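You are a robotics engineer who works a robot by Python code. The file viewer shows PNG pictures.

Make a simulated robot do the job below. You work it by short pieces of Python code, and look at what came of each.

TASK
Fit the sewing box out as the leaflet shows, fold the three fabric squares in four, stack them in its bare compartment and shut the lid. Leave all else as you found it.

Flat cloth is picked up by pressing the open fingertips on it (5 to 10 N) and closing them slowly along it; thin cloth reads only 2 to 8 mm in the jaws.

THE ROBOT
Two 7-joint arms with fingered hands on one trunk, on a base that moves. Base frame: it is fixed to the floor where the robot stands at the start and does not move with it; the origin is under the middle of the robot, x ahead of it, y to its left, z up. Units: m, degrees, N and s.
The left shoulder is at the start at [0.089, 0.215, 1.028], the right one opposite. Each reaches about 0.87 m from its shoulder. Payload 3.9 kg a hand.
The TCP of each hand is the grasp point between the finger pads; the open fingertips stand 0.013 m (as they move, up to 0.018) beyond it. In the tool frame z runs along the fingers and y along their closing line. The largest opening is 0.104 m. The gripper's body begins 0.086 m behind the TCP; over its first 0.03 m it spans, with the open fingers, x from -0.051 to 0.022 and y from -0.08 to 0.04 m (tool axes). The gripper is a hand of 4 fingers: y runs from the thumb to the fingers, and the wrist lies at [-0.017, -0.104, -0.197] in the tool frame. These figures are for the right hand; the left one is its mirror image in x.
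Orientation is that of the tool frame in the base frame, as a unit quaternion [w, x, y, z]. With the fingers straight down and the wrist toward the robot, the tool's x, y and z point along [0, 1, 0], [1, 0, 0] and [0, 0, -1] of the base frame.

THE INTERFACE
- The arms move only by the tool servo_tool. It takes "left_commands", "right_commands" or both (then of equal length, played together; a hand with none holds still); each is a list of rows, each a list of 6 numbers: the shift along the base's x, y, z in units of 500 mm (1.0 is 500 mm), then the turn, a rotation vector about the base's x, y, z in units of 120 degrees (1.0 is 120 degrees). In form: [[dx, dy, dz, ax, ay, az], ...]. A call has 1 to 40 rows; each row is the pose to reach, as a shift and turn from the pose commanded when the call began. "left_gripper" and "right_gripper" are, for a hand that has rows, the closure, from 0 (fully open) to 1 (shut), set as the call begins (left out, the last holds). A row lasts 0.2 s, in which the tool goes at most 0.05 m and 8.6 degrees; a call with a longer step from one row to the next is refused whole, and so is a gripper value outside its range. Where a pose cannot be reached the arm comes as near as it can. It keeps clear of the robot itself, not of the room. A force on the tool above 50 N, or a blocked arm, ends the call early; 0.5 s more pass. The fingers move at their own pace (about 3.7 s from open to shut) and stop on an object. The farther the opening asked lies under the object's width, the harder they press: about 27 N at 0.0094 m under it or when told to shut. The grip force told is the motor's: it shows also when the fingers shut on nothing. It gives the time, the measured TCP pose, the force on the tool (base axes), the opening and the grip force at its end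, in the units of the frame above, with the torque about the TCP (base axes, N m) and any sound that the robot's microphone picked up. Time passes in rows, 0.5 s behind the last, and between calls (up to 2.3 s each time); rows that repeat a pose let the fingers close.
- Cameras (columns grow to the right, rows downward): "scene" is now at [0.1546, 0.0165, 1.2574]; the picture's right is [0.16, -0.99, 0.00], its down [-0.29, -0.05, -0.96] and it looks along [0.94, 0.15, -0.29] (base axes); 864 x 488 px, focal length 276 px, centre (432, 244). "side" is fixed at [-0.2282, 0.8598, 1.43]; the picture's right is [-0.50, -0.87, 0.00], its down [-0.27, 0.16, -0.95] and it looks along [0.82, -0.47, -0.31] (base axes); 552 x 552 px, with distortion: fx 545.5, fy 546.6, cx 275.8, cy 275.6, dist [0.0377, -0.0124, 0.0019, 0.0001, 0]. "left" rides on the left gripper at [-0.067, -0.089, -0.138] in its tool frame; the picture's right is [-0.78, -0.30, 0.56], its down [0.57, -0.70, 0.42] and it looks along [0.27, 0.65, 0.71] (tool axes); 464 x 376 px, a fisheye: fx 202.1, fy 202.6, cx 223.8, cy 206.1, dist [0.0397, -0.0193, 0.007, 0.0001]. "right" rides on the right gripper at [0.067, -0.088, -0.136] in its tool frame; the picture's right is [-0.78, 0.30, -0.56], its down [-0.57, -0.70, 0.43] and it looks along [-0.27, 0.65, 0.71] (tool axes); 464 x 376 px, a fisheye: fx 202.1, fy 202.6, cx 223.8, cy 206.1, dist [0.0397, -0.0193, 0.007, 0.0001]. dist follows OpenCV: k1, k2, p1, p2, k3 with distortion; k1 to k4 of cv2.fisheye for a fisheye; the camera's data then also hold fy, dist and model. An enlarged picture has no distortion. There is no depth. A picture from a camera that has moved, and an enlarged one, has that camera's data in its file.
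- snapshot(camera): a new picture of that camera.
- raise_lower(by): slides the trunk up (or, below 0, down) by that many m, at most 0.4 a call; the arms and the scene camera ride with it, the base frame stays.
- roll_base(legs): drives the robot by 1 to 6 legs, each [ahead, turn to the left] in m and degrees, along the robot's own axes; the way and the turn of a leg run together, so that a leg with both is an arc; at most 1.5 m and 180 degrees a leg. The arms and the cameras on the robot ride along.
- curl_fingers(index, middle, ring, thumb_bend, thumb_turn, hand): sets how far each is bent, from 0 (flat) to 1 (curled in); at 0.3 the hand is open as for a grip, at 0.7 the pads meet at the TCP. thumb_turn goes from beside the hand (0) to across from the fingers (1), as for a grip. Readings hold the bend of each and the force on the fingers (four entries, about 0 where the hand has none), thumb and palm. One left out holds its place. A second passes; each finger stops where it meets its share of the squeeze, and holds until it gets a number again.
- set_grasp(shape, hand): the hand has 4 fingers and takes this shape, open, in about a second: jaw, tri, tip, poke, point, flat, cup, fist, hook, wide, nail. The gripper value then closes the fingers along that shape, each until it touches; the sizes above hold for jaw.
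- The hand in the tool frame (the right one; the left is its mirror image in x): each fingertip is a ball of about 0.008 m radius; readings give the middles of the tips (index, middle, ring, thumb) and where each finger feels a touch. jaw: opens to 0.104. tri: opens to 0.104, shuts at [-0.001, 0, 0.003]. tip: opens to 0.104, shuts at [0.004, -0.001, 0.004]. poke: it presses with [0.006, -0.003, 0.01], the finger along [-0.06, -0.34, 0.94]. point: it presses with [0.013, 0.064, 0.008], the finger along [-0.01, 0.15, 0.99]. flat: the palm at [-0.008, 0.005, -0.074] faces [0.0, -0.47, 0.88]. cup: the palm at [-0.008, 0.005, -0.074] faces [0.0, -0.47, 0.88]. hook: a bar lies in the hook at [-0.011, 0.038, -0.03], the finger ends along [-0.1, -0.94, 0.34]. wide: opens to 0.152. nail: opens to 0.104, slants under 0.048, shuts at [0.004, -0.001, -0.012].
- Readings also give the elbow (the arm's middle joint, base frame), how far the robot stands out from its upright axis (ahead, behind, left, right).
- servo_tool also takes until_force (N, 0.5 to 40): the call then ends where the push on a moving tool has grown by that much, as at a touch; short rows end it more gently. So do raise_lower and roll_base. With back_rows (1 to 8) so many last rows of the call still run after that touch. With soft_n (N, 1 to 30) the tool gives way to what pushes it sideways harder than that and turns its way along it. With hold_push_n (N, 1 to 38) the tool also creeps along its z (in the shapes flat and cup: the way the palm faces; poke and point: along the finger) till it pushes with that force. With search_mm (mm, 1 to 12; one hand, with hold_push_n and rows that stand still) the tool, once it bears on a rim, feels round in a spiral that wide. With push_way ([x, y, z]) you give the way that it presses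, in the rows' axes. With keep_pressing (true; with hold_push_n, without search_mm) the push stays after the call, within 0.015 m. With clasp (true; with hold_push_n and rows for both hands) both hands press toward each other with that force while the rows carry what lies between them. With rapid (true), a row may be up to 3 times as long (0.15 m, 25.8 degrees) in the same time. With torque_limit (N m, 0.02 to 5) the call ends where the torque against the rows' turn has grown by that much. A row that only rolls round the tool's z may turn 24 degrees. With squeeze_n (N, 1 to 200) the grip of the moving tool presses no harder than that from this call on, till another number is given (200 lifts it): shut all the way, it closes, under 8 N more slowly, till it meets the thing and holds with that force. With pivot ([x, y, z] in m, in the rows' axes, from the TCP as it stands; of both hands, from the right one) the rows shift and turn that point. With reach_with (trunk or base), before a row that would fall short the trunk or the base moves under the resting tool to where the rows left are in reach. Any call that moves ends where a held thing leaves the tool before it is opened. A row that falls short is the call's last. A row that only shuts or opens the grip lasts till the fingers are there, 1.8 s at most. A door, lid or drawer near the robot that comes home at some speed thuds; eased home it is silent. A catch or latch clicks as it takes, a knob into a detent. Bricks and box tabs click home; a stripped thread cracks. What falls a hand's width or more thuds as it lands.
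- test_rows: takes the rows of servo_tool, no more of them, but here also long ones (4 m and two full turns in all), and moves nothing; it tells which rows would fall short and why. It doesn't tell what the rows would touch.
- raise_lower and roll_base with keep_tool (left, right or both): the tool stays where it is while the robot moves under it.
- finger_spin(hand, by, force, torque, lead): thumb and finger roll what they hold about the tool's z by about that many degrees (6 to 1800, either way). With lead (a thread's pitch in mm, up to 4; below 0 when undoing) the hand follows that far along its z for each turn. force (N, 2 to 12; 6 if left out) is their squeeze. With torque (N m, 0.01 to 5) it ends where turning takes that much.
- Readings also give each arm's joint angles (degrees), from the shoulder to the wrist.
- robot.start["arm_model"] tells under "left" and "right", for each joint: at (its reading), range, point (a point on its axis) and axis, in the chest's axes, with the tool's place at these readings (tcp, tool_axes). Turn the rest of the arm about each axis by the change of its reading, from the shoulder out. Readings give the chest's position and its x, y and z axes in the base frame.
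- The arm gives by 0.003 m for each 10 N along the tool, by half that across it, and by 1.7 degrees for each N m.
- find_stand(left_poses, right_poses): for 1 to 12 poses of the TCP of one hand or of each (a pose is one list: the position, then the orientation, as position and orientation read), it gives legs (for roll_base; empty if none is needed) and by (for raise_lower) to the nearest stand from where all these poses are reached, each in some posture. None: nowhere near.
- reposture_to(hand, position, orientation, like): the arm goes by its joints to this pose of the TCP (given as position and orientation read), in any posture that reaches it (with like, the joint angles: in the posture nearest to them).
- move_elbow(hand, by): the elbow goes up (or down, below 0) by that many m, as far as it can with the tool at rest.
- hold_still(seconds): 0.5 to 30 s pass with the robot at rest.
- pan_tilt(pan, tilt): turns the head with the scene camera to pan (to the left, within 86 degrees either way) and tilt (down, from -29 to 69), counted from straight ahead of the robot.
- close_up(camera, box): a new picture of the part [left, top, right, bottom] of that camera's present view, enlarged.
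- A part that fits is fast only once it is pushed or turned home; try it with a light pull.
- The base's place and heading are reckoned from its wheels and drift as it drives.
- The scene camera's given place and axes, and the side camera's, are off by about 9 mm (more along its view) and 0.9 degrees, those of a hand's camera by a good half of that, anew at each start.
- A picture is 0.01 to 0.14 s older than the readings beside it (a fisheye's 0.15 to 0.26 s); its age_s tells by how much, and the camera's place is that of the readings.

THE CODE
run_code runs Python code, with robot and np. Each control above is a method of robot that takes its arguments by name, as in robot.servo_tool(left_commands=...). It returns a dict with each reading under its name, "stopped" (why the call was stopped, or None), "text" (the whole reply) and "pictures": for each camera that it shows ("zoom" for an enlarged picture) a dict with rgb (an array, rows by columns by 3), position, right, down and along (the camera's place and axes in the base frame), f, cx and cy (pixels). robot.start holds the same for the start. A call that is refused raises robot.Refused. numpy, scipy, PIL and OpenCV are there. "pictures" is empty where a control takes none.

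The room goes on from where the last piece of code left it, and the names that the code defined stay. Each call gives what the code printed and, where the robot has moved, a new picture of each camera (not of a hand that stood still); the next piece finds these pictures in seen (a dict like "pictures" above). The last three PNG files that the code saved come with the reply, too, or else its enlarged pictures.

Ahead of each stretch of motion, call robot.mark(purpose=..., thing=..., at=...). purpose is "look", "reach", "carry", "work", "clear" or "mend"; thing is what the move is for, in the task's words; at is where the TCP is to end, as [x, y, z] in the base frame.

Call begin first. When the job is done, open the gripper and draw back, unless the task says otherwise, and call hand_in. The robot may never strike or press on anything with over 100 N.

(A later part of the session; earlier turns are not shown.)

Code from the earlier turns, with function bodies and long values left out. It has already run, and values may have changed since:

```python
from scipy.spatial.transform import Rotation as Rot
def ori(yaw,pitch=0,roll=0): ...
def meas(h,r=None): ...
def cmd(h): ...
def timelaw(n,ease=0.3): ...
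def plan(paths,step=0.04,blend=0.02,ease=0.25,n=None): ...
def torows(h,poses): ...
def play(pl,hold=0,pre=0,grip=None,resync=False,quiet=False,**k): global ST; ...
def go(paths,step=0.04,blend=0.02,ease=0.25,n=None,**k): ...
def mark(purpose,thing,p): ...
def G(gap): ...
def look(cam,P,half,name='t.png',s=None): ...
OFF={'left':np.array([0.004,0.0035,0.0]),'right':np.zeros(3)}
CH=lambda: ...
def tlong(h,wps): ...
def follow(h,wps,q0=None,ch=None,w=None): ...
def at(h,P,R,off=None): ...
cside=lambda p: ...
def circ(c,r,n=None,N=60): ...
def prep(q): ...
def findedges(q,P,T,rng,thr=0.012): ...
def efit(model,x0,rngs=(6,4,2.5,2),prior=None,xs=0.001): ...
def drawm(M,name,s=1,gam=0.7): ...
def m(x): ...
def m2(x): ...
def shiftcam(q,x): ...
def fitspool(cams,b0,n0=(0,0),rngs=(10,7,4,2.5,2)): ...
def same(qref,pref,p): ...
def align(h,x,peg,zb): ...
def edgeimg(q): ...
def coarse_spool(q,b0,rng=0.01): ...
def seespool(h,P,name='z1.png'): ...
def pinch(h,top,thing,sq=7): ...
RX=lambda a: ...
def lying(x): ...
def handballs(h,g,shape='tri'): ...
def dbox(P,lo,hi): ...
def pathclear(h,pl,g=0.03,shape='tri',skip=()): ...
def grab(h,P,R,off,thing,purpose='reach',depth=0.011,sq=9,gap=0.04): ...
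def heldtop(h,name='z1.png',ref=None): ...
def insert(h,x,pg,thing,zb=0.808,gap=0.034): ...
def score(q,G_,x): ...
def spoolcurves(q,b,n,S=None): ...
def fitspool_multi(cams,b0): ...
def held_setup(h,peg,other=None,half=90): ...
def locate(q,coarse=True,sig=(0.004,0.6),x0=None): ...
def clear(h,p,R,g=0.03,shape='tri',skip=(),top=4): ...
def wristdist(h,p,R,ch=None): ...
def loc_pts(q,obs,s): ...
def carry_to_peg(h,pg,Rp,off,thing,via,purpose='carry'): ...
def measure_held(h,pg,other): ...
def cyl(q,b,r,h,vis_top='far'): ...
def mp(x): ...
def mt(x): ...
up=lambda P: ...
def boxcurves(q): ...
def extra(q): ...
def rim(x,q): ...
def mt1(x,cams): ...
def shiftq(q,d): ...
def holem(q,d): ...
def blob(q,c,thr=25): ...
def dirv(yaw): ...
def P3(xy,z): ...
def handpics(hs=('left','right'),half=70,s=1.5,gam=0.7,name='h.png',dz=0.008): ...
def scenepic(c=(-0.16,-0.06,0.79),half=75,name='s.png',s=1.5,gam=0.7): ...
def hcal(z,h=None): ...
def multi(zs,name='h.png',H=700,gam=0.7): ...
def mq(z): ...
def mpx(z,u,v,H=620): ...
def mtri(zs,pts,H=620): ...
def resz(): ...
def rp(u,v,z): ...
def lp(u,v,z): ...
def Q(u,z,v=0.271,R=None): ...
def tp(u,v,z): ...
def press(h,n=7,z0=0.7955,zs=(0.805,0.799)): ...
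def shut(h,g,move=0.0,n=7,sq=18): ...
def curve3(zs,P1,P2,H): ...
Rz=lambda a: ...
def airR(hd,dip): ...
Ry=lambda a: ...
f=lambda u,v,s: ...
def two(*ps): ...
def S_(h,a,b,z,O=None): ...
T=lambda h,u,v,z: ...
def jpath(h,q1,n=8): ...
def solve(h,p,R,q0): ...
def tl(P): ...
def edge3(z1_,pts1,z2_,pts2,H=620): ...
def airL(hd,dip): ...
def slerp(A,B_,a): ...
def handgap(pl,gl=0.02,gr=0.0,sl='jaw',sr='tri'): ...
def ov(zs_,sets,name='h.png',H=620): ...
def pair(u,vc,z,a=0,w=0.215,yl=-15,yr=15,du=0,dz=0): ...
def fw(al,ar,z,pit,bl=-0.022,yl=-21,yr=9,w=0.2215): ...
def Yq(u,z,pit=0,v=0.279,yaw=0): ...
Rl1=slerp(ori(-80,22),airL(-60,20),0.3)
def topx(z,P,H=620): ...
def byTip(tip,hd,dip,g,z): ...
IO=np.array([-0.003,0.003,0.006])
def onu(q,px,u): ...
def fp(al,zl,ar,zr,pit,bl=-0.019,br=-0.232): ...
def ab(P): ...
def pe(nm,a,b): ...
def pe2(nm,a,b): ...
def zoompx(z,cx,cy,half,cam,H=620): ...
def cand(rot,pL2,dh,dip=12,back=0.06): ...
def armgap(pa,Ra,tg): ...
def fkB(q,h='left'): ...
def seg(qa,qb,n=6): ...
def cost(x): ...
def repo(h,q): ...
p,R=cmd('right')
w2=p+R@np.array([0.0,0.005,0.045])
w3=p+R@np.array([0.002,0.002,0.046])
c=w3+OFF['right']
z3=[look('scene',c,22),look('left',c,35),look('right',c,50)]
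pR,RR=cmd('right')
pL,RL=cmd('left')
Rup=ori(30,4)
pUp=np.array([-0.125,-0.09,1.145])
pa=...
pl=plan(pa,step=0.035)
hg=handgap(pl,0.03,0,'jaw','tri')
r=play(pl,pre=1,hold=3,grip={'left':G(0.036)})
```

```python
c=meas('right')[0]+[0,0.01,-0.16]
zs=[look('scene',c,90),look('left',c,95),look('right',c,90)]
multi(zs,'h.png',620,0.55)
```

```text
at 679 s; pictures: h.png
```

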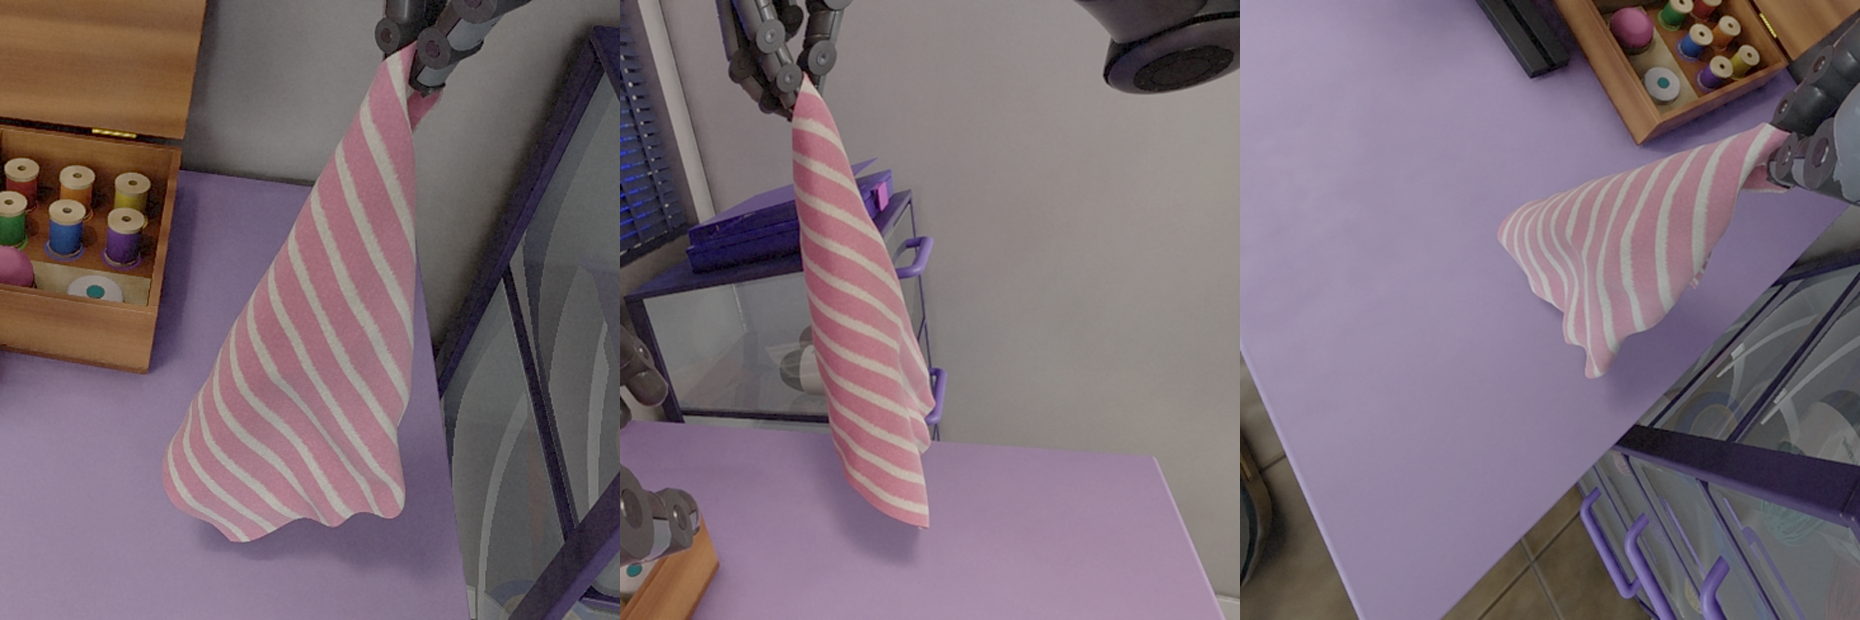

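```python
wp=[(np.array([-0.128,-0.09,1.145]),ori(70,5)),(np.array([-0.135,-0.09,1.145]),ori(115,4))]
t_=tlong('right',wp); print(t_)
if t_.startswith('every'):
    mark('mend','pink fabric square',wp[-1][0]); r=go({'right':wp},step=0.035,ease=0.4,hold=3)
```

```text
every row is in reach
t 684.3 stopped None chest [-0.6694 -0.0107  1.1537]
  right p [-0.1349 -0.0904  1.1451] yaw 115.0 z [-0.022  0.065 -0.998] off [ 0.1 -0.4  0.1] F [-0.3  0.2  0.5] gap 0.0 grip 17.6 ff [0.0, 0.0, 0.0, 0.0, 0.0, 0.1] 
    q [72.5, 47.0, -27.5, 88.0, 118.5, -104.3, -47.6] elbow [-0.32 -0.37  1.16]
  >> left_mean force: [-0.2, -0.27, -0.12]
  >> right_mean force: [-0.2, 0.23, 0.58]
  >> right joints allow a turn about the tool's z of: [250.0, -50.0]
at 684 s; pictures: scene, right, side
```

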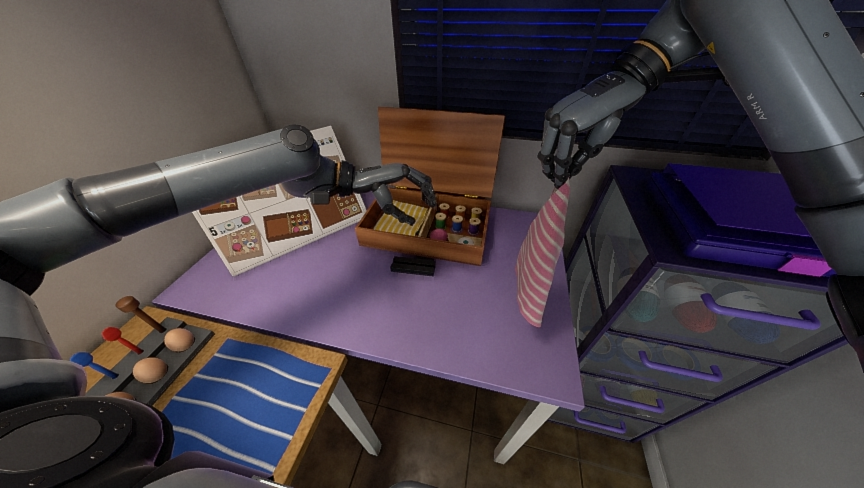

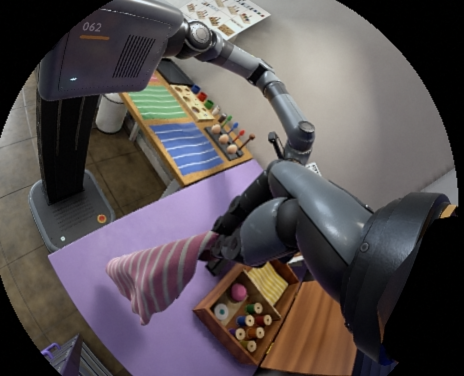

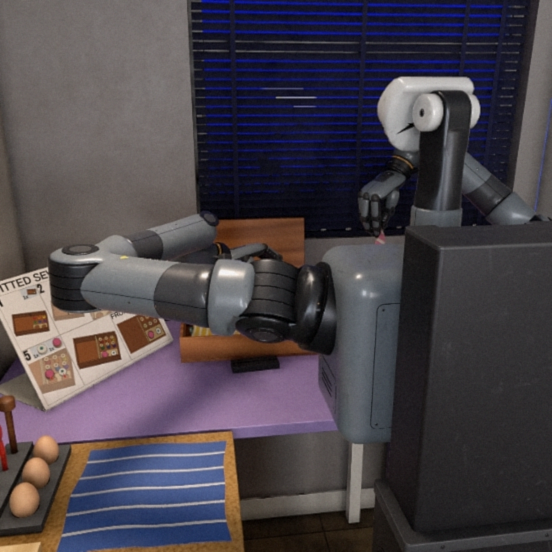

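```python
c=meas('right')[0]+[0,0.0,-0.17]
zs=[look('scene',c,90),look('left',c,95),look('right',c,90)]
multi(zs,'h.png',620,0.55)
```

```text
at 684 s; pictures: h.png
```

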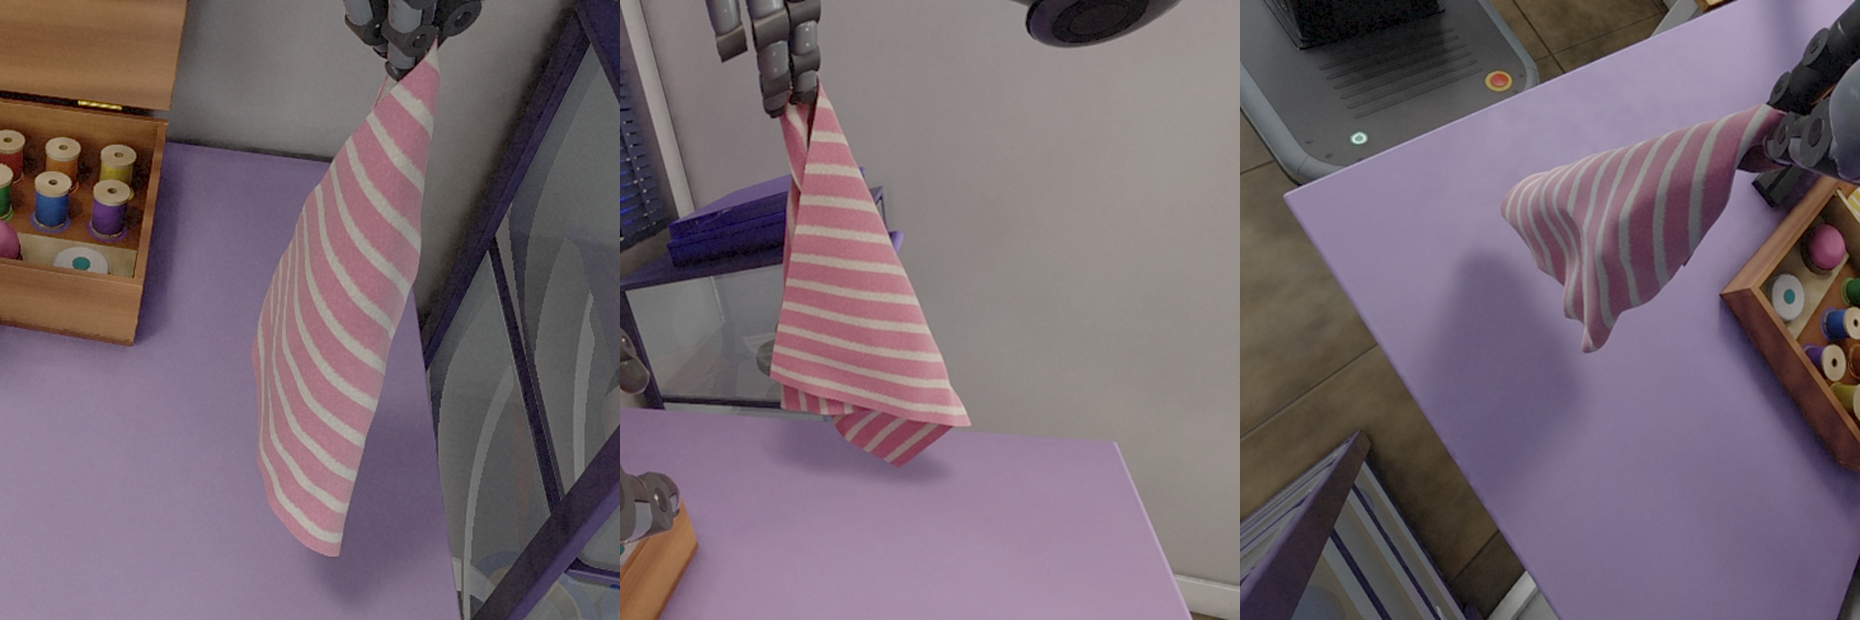

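```python
F_,e=mtri(zs,[(252,355),(771,378),None]); print('F',F_,e)
z3=[look('scene',F_+[-0.005,0,0.01],35),look('left',F_+[-0.005,0,0.01],35),look('right',F_+[-0.005,0,0.01],35)]
multi(z3,'h.png',620,0.5)
```

```text
F [-0.1031 -0.0722  0.9245] [18.2 18.2]
at 684 s; pictures: h.png
```

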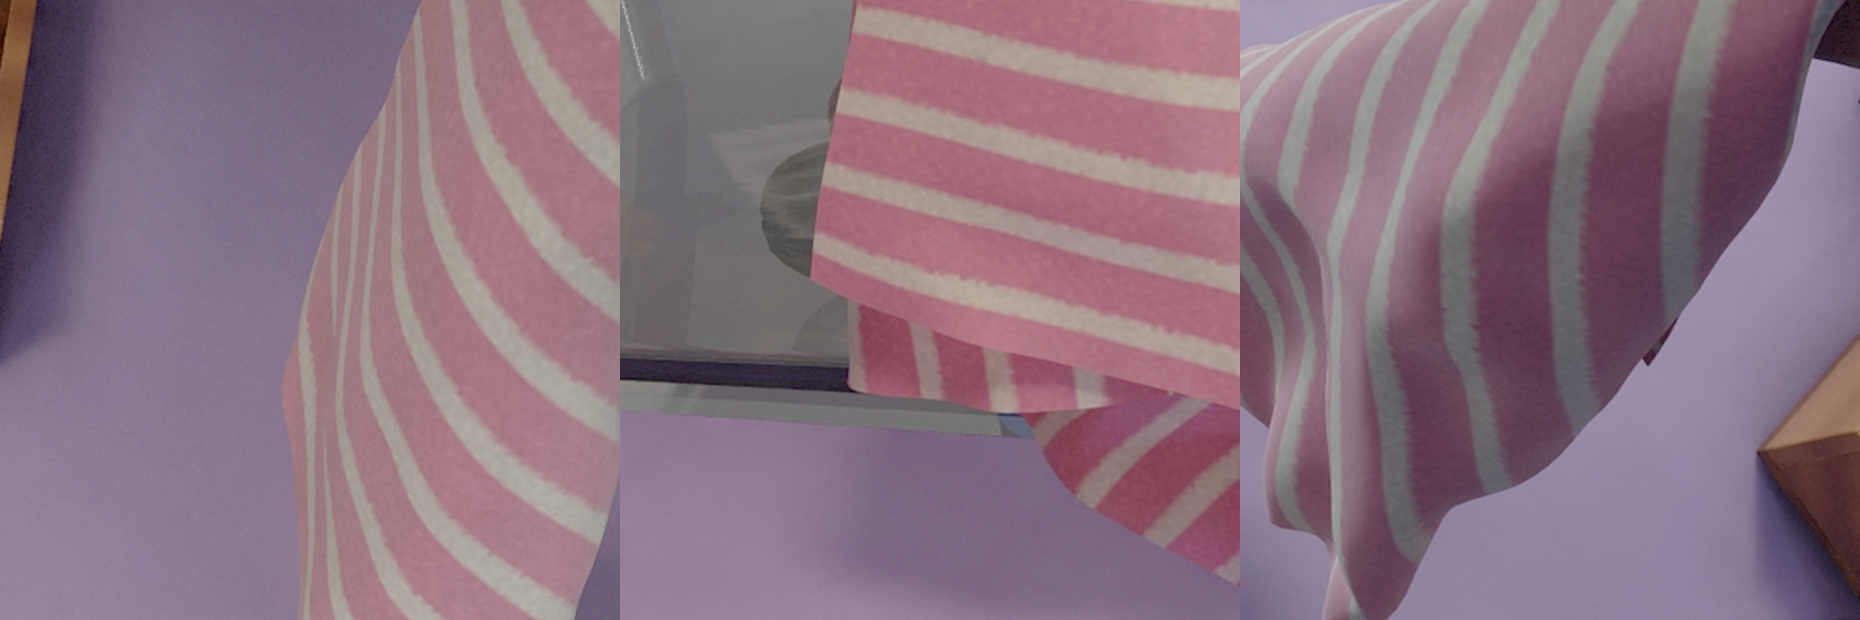

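```python
F_,e=mtri(z3,[None,(811,279),(1648,365)]); print('F',F_,e,topx(z3[0],F_))
sil=[(420,5),(398,62),(383,110),(358,150),(337,205),(315,260),(300,320),(283,385),(290,440),(298,520),(298,618)]
print('edge',[(P.round(4).tolist(),round(float(e)*1000,1),topx(z3[0],P).tolist()) for P,e in edge3(z3[1],[(856,18),(840,100),(826,175),(815,243),(811,279)],z3[0],sil)])
print('hem',[(P.round(4).tolist(),round(float(e)*1000,1)) for P,e in edge3(z3[1],[(860,302),(920,325),(980,345),(1100,375),(1235,405)],z3[0],sil)])
print('E fold',mtri(z3,[None,(850,385),(1362,618)]),mtri(zs,[None,(782,408),(1587,350)]))
print('opp',mtri(zs,[None,(897,465),(1510,235)]),'left fold',mtri(zs,[(337,555),(968,425),(1503,205)]))
```

```text
F [-0.0861 -0.0756  0.9372] [2.7 2.7] [328. 241.]
edge [([-0.1122, -0.0741, 1.0034], 0.0, [384.0, 107.0]), ([-0.1056, -0.0728, 0.9849], 0.1, [359.0, 148.0]), ([-0.0988, -0.0732, 0.9661], 0.1, [343.0, 189.0]), ([-0.0926, -0.0735, 0.9481], 0.2, [329.0, 226.0]), ([-0.0898, -0.0735, 0.938], 0.1, [320.0, 248.0])]
hem [([-0.101, -0.0715, 0.9331], 0.1), ([-0.1144, -0.0696, 0.9283], 0.0), ([-0.1269, -0.0683, 0.9243], 0.2), ([-0.1493, -0.0737, 0.9139], 0.3), ([-0.1735, -0.0759, 0.9066], 0.0)]
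E fold (array([-0.0719, -0.1349,  0.867 ]), array([3.4, 3.4])) (array([-0.0721, -0.1386,  0.8632]), array([4.4, 4.4]))
opp (array([-0.1771, -0.1284,  0.8155]), array([10.1, 10.1])) left fold (array([-0.2131, -0.131 ,  0.8604]), array([0.8, 6.1, 6. ]))
at 684 s; pictures: none, as the robot has not moved
```

```python
g=0.034; Rg=airL(-138,19); Pp=np.array([-0.1115,-0.0725,0.9495])-IO
tg=Pp-0.004*Rg[:,2]
wp=[(tg-0.09*Rg[:,2]+[0.008,0.02,0.01],slerp(cmd('left')[1],Rg,0.7)),(tg-0.035*Rg[:,2]+[0.010,0,0],Rg),(tg-0.008*Rg[:,2]+[0.007,-0.001,0],Rg),(tg,Rg)]
pl=plan({'left':wp},step=0.026,ease=0.35,blend=0.008); print(len(pl['left']),tg)
r=robot.test_rows(left_commands=torows('left',pl['left'])); print(r['text'].split('\n')[0]); print([clear('left',*x,g,top=1) for x in pl['left'][::4]])
if r['text'].startswith('every'):
    mark('mend','pink fabric square',tg); ST=robot.set_grasp(shape='tri',hand='left'); r=play(pl,grip={'left':G(g)},hold=1)
```

```text
20 [-0.1057 -0.073   0.9448]
every row is in reach
[{'front': (199, 16)}, {'front': (177, 20)}, {'front': (137, 20)}, {'front': (100, 19)}, {'front': (82, 6)}]
t 689.8 stopped None chest [-0.6694 -0.0107  1.1532]
  left p [-0.1054 -0.0735  0.9443] yaw -48.0 z [-0.703 -0.632 -0.327] off [ 0.3 -0.5 -0.5] F [0.1 0.8 0.4] gap 0.0328 grip 0.1 ff [0.0, 0.1, 0.0, 0.1, 0.0, 0.0] 
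    q [60.3, 33.0, -52.7, 66.8, 138.2, -62.8, -3.1] elbow [-0.33  0.31  1.06]
  >> left joints allow a turn about the tool's z of: [30.0, -110.0]
at 690 s; pictures: scene, left, side
```

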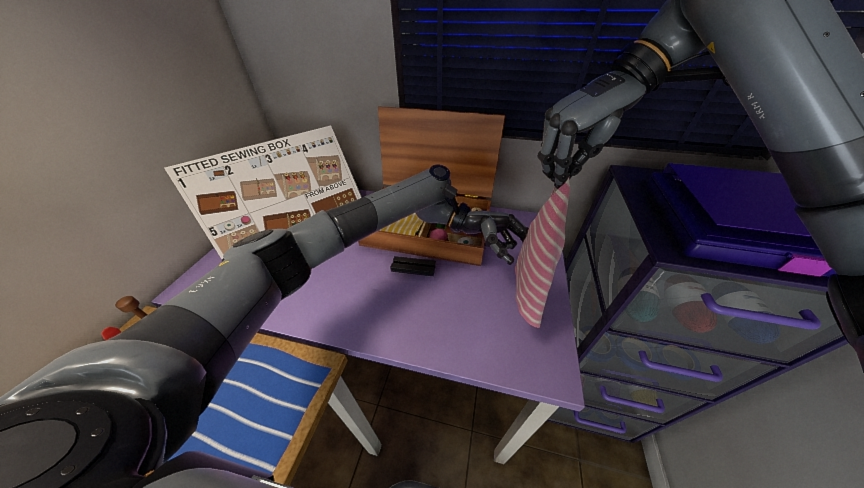

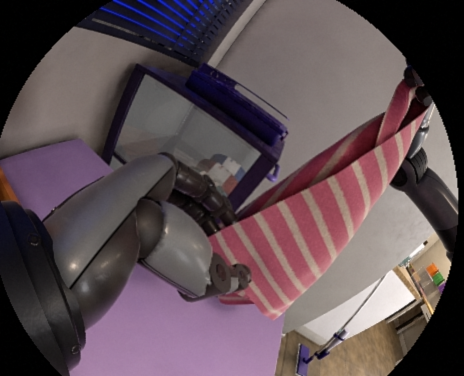

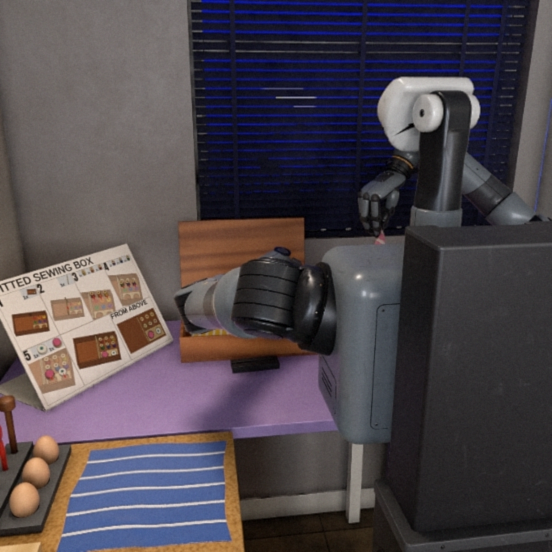

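```python
c=tg+IO
z3=[look('scene',c,30),look('left',c,70),look('right',c,40)]
multi(z3,'h.png',620,0.5)
```

```text
at 690 s; pictures: h.png
```

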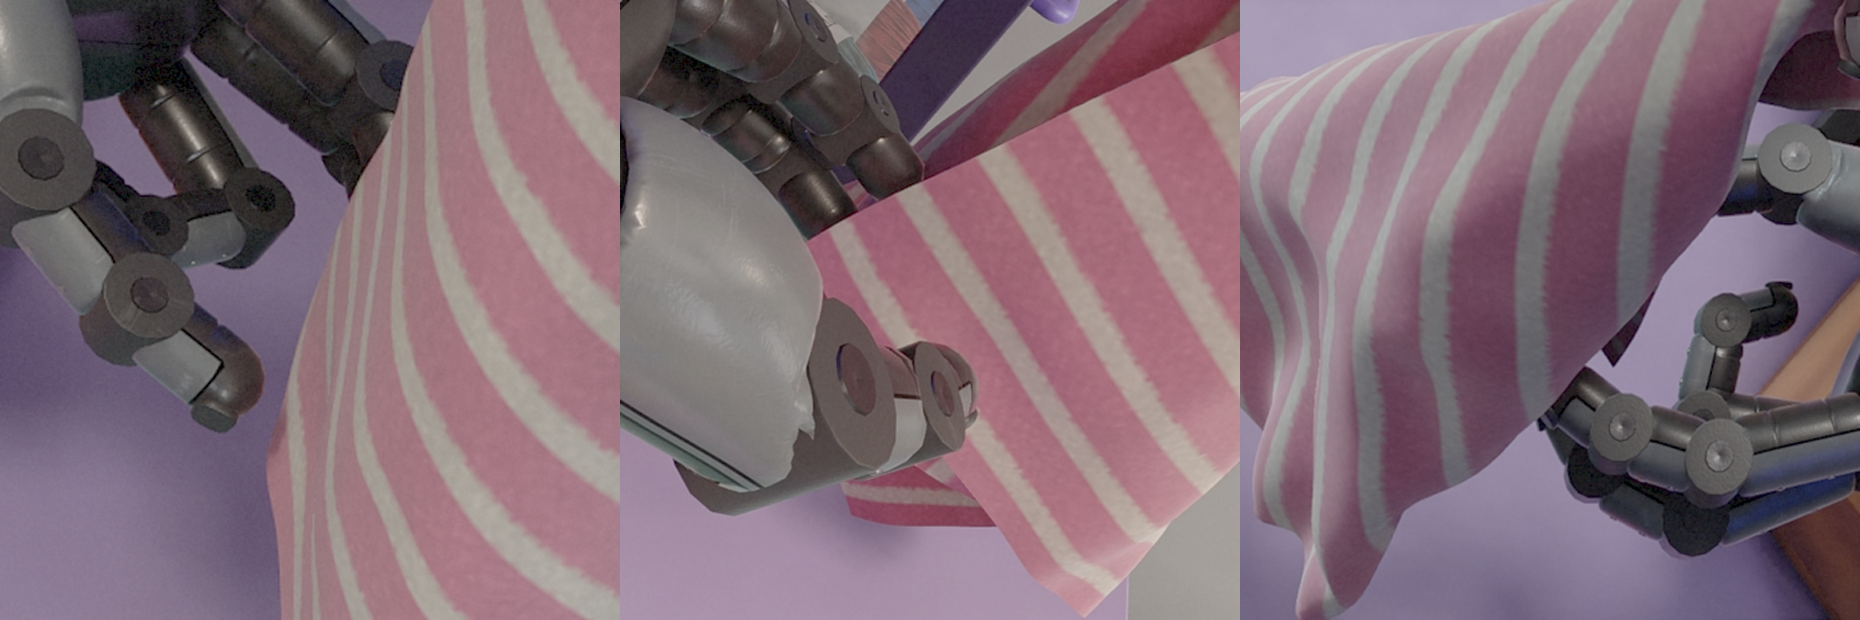

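```python
pr,Rr=meas('left')
sil=[(430,20),(405,85),(385,150),(358,195),(335,245),(315,305),(297,355),(283,410),(267,460)]
for P,e in edge3(z3[1],[(835,228),(908,190),(993,150),(1085,105)],z3[0],sil): print(P.round(4),tl(P-IO),round(e*1000,1))
print('thumb',tl(mtri(z3,[(230,375),(945,378),None])[0]-IO))
for P,e in edge3(z3[1],[(835,228),(870,285),(905,335),(975,440)],z3[0],[(335,250),(330,300),(328,350),(330,400),(335,450)]): print('s1',tl(P-IO),round(e*1000,1))
```

```text
[-0.0918 -0.0739  0.9464] [ 0.007   0.0136 -0.0083] 0.1
[-0.0978 -0.0736  0.9656] [-0.0126  0.0094 -0.0104] 0.1
[-0.1048 -0.0741  0.9842] [-0.032   0.0051 -0.0113] 0.1
[-0.1112 -0.0744  1.0024] [-0.0508  0.0011 -0.0126] 0.2
thumb [ 0.0014 -0.0226  0.0044]
s1 [ 0.0075  0.0146 -0.0071] 0.0
s1 [0.0103 0.0056 0.0056] 0.1
s1 [ 0.0125 -0.0022  0.0188] 0.0
s1 [ 0.0048 -0.0207  0.0272] 7.9
at 690 s; pictures: none, as the robot has not moved
```

```python
p,R=cmd('left'); d=0.003*R[:,2]+0.002*R[:,1]
r=play({'left':[(p+d*a,R) for a in (0.3,0.6,1,1,1,1,1,1)]},grip={'left':1},squeeze_n=18)
c=p+IO
z3=[look('scene',c,30),look('left',c,70),look('right',c,40)]
multi(z3,'h.png',620,0.5)
print(np.linalg.norm(meas('left')[0]-meas('right')[0]))
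```

```text
t 692.5 stopped None chest [-0.6693 -0.0108  1.1532]
  left p [-0.1063 -0.076   0.9435] yaw -48.0 z [-0.703 -0.632 -0.327] off [ 0.1  0.4 -0.3] F [0.1 0.9 0.3] gap 0.0 grip 18.6 ff [0.0, 0.0, 0.0, 0.0, 0.0, 0.0] 
    q [60.2, 32.8, -52.8, 66.9, 138.0, -62.5, -3.0] elbow [-0.33  0.3   1.06]
  >> left_mean force: [0.47, 0.8, 0.35]
  >> right_mean force: [-0.18, 0.24, 0.56]
  >> left joints allow a turn about the tool's z of: [30.0, -110.0]
0.2040130633072304
at 693 s; pictures: scene, left, side, h.png
```

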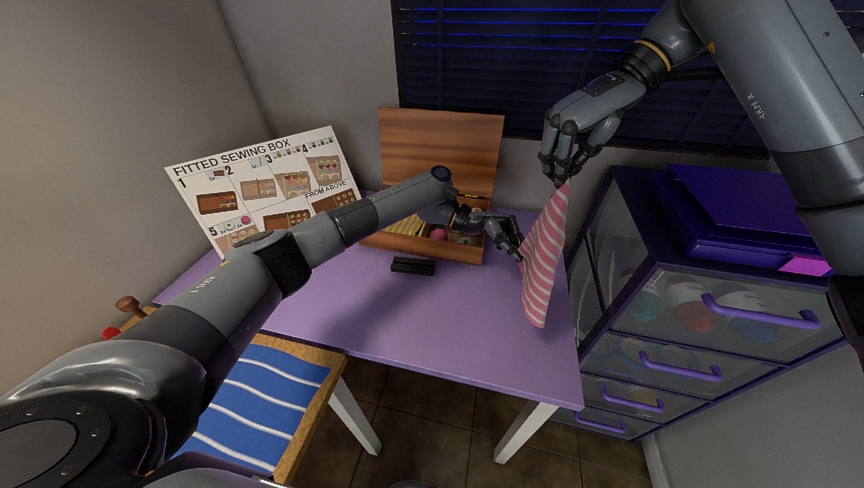

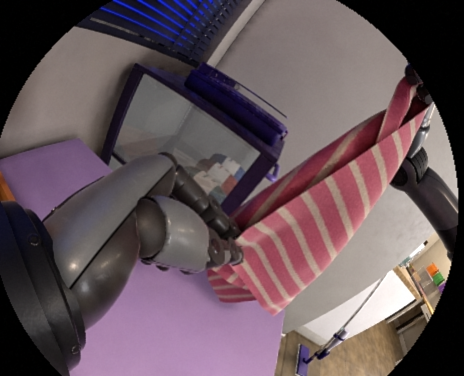

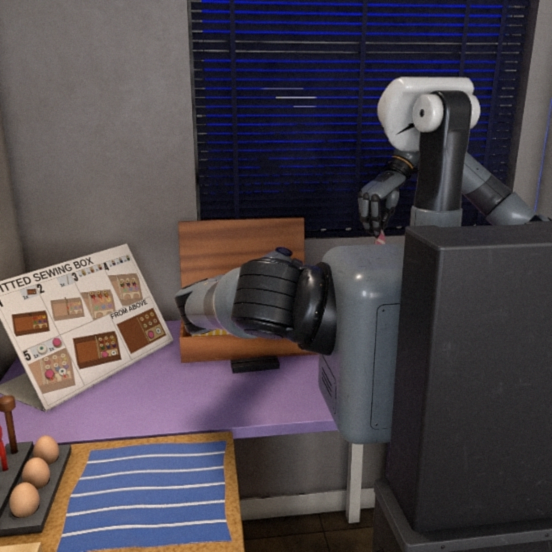

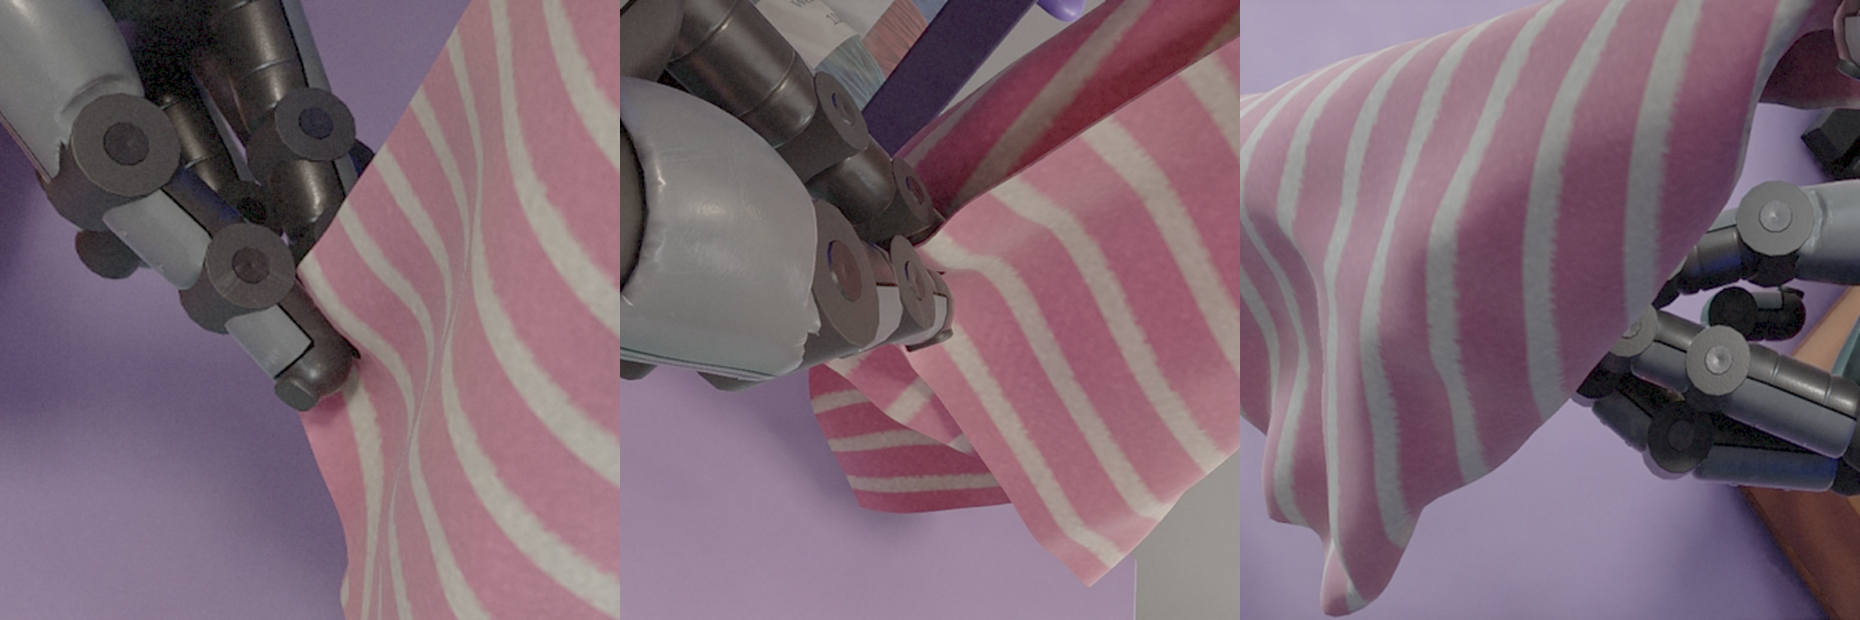

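```python
pL,RL=cmd('left'); pR,RR=cmd('right'); E=pair(-0.245,0,1.078,20,w=0.205)
c0=(pL+pR)/2; d0=(pR-pL); L0=np.linalg.norm(d0); d0/=L0; c1=(E['left'][0]+E['right'][0])/2; d1=np.array([0,-1.,0]); om=np.arccos(d0@d1)
n=22; s=timelaw(n,0.25); plS={'left':[],'right':[]}
for a in s:
    d=(np.sin((1-a)*om)*d0+np.sin(a*om)*d1)/np.sin(om); L=L0+(0.205-L0)*a-0.014*np.sin(np.pi*a)**0.6; c=c0+(c1-c0)*a+np.array([0,0,0.012])*np.sin(np.pi*a)
    plS['left'].append((c-d*L/2,slerp(RL,E['left'][1],a))); plS['right'].append((c+d*L/2,slerp(RR,E['right'][1],a)))
print(min(handgap(plS,0,0,'tri','tri')))
r=robot.test_rows(**{h+'_commands':torows(h,P) for h,P in plS.items()}); print(r['text'].split('\n')[0])
print([round(max(np.degrees(Rot.from_matrix(a[1].T@b[1]).magnitude()) for a,b in zip(plS[h],plS[h][1:])),1) for h in plS])
if r['text'].startswith('every'):
    mark('mend','pink fabric square',E['left'][0]); r=play(plS,hold=2)
```

```text
(0.066, 0.205)
every row is in reach
[np.float64(4.0), np.float64(5.9)]
t 698.0 stopped None chest [-0.6695 -0.0108  1.153 ]
  left p [-0.2454  0.1027  1.078 ] yaw -16.3 z [-0.343 -0.    -0.939] off [-0.4  0.2  0. ] F [-0.4  0.1 -0.1] gap 0.0 grip 17.8 ff [0.1, 0.0, 0.0, 0.0, 0.1, 0.0] 
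    q [94.6, 84.6, -67.9, 137.2, 103.4, -76.2, 60.9] elbow [-0.45  0.45  1.27]
  right p [-0.2456 -0.103   1.0779] yaw 15.9 z [-0.34  -0.002 -0.94 ] off [-0.6 -0.5 -0.1] F [ 0.2 -0.2  1. ] gap 0.0 grip 18.0 ff [0.0, 0.1, 0.1, 0.1, 0.0, 0.0] 
    q [68.6, 73.2, -39.6, 137.1, 94.8, -92.0, 67.0] elbow [-0.4  -0.46  1.19]
  >> left_mean force: [-0.28, 0.27, -0.14]
  >> right_mean force: [0.13, -0.43, 0.93]
  >> left joints allow a turn about the tool's z of: [160.0, -140.0]
  >> right joints allow a turn about the tool's z of: [140.0, -160.0]
at 698 s; pictures: scene, right, left, side
```

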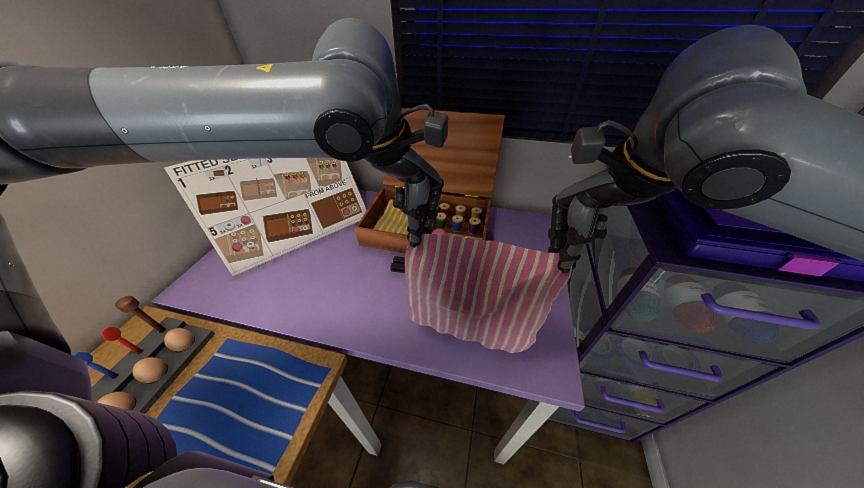

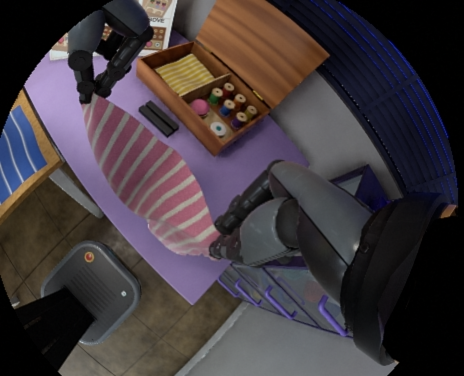

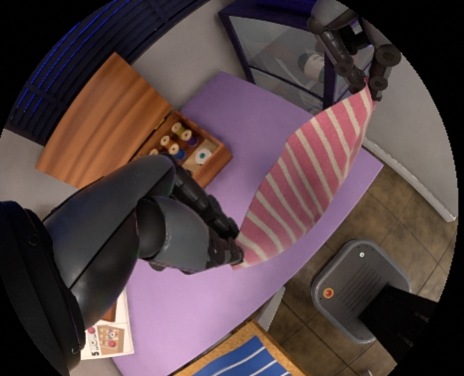

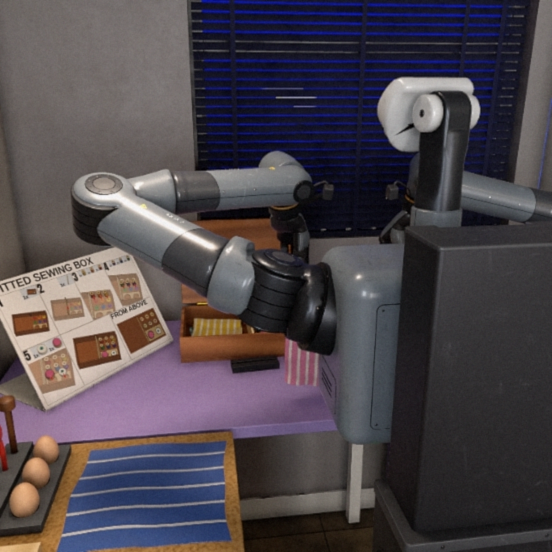

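```python
Pc=np.array([-0.245,0,0.97]); pl_,pr_=meas('left')[0],meas('right')[0]
zs=[look('scene',Pc,110),look('scene',pl_,35),look('scene',pr_,35)]
multi(zs,'h.png',620,0.6)
zb=[look('right',pl_,30),look('left',pr_,30),look('side',[-0.245,0.10,0.88],50)]
multi(zb,'h2.png',620,0.6)
```

```text
at 699 s; pictures: h.png, h2.png
```

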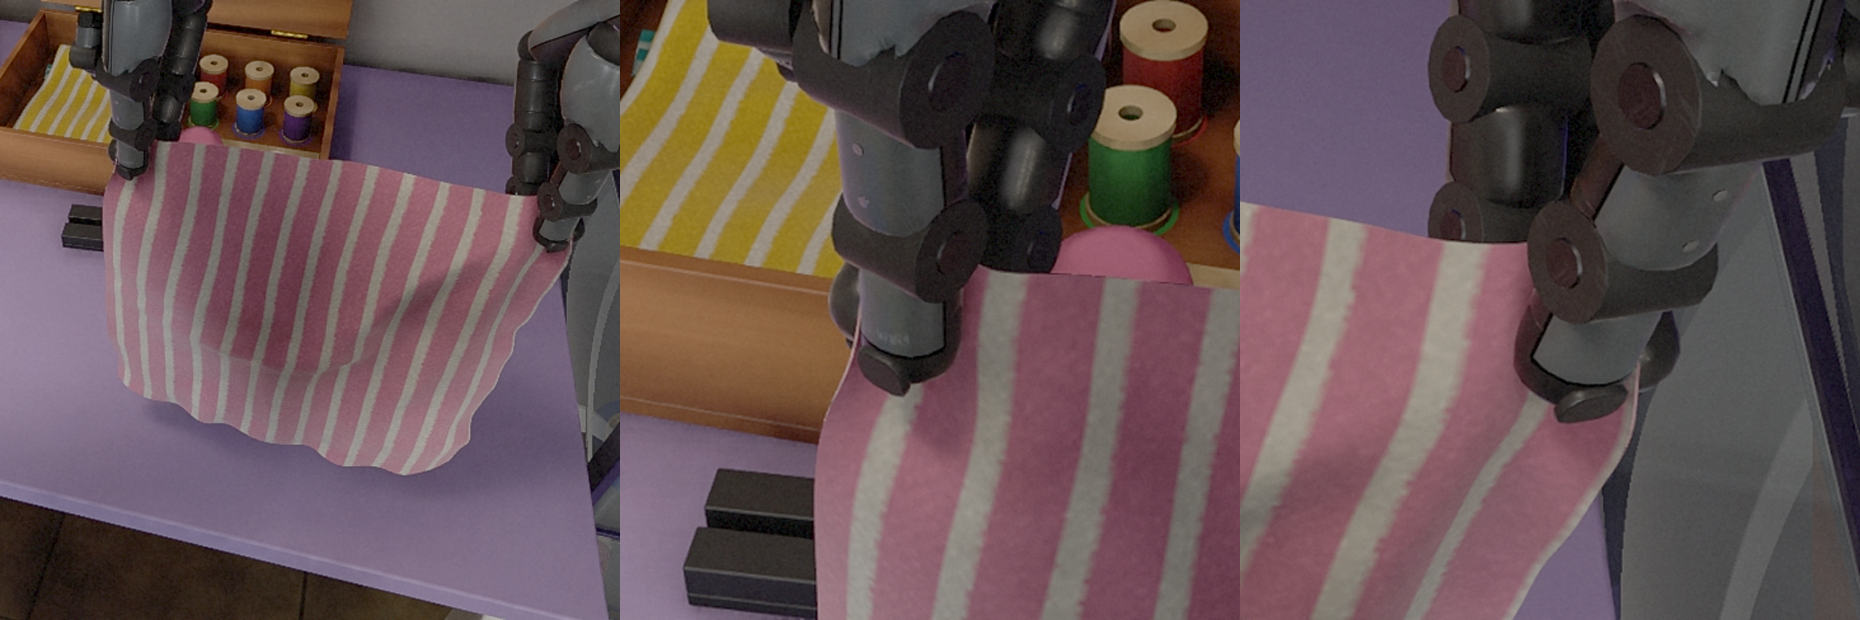

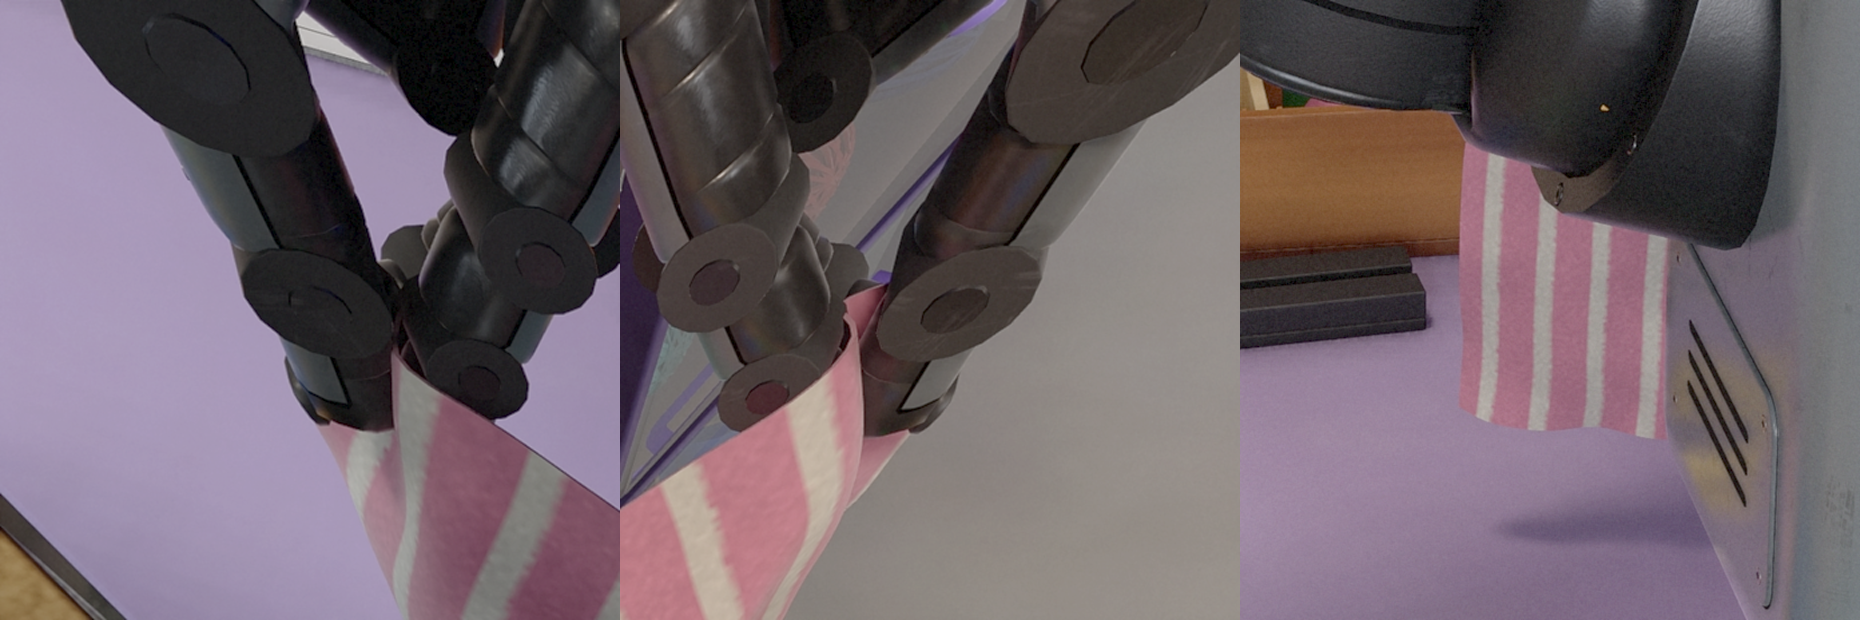

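```python
w=0.219
wp=two(pair(-0.25,0,1.05,20,0.217),pair(-0.24,-0.002,1.018,19,w),pair(-0.205,-0.007,0.992,16,w))
pl=plan(wp,step=0.014); print(len(pl['left']),max(x[1] for x in handgap(pl,0,0,'tri','tri')))
r=robot.test_rows(**{h+'_commands':torows(h,P) for h,P in pl.items()}); print(r['text'].split('\n')[0])
if r['text'].startswith('every'):
    mark('work','pink fabric square',pair(-0.055,-0.035,0.92,0,w)['left'][0]); r=play(pl)
    Pc=np.array([-0.22,0,0.88]); zs=[look('scene',Pc,105),look('left',Pc,130),look('right',Pc,130)]; multi(zs,'h.png',620,0.6)
```

```text
10 0.219
every row is in reach
t 701.7 stopped None chest [-0.6694 -0.0107  1.1537]
  left p [-0.2051  0.1028  0.9909] yaw -15.7 z [-0.277  0.004 -0.961] off [-0.1  0.3 -1.1] F [-0.4  0.   0. ] gap 0.0 grip 17.9 ff [0.0, 0.1, 0.0, 0.1, 0.1, 0.0] 
    q [85.9, 79.7, -77.8, 136.4, 82.1, -66.9, 64.0] elbow [-0.43  0.44  1.24]
  right p [-0.2051 -0.1167  0.9917] yaw 15.8 z [-0.278 -0.004 -0.961] off [-0.1 -0.2 -0.3] F [-0.1 -0.   1. ] gap 0.0 grip 18.1 ff [0.0, 0.0, 0.0, 0.0, 0.0, 0.0] 
    q [59.1, 73.3, -49.4, 136.6, 76.0, -81.5, 62.7] elbow [-0.41 -0.47  1.16]
  >> left joints allow a turn about the tool's z of: [210.0, -150.0]
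  >> right joints allow a turn about the tool's z of: [150.0, -220.0]
at 702 s; pictures: scene, right, left, side, h.png
```

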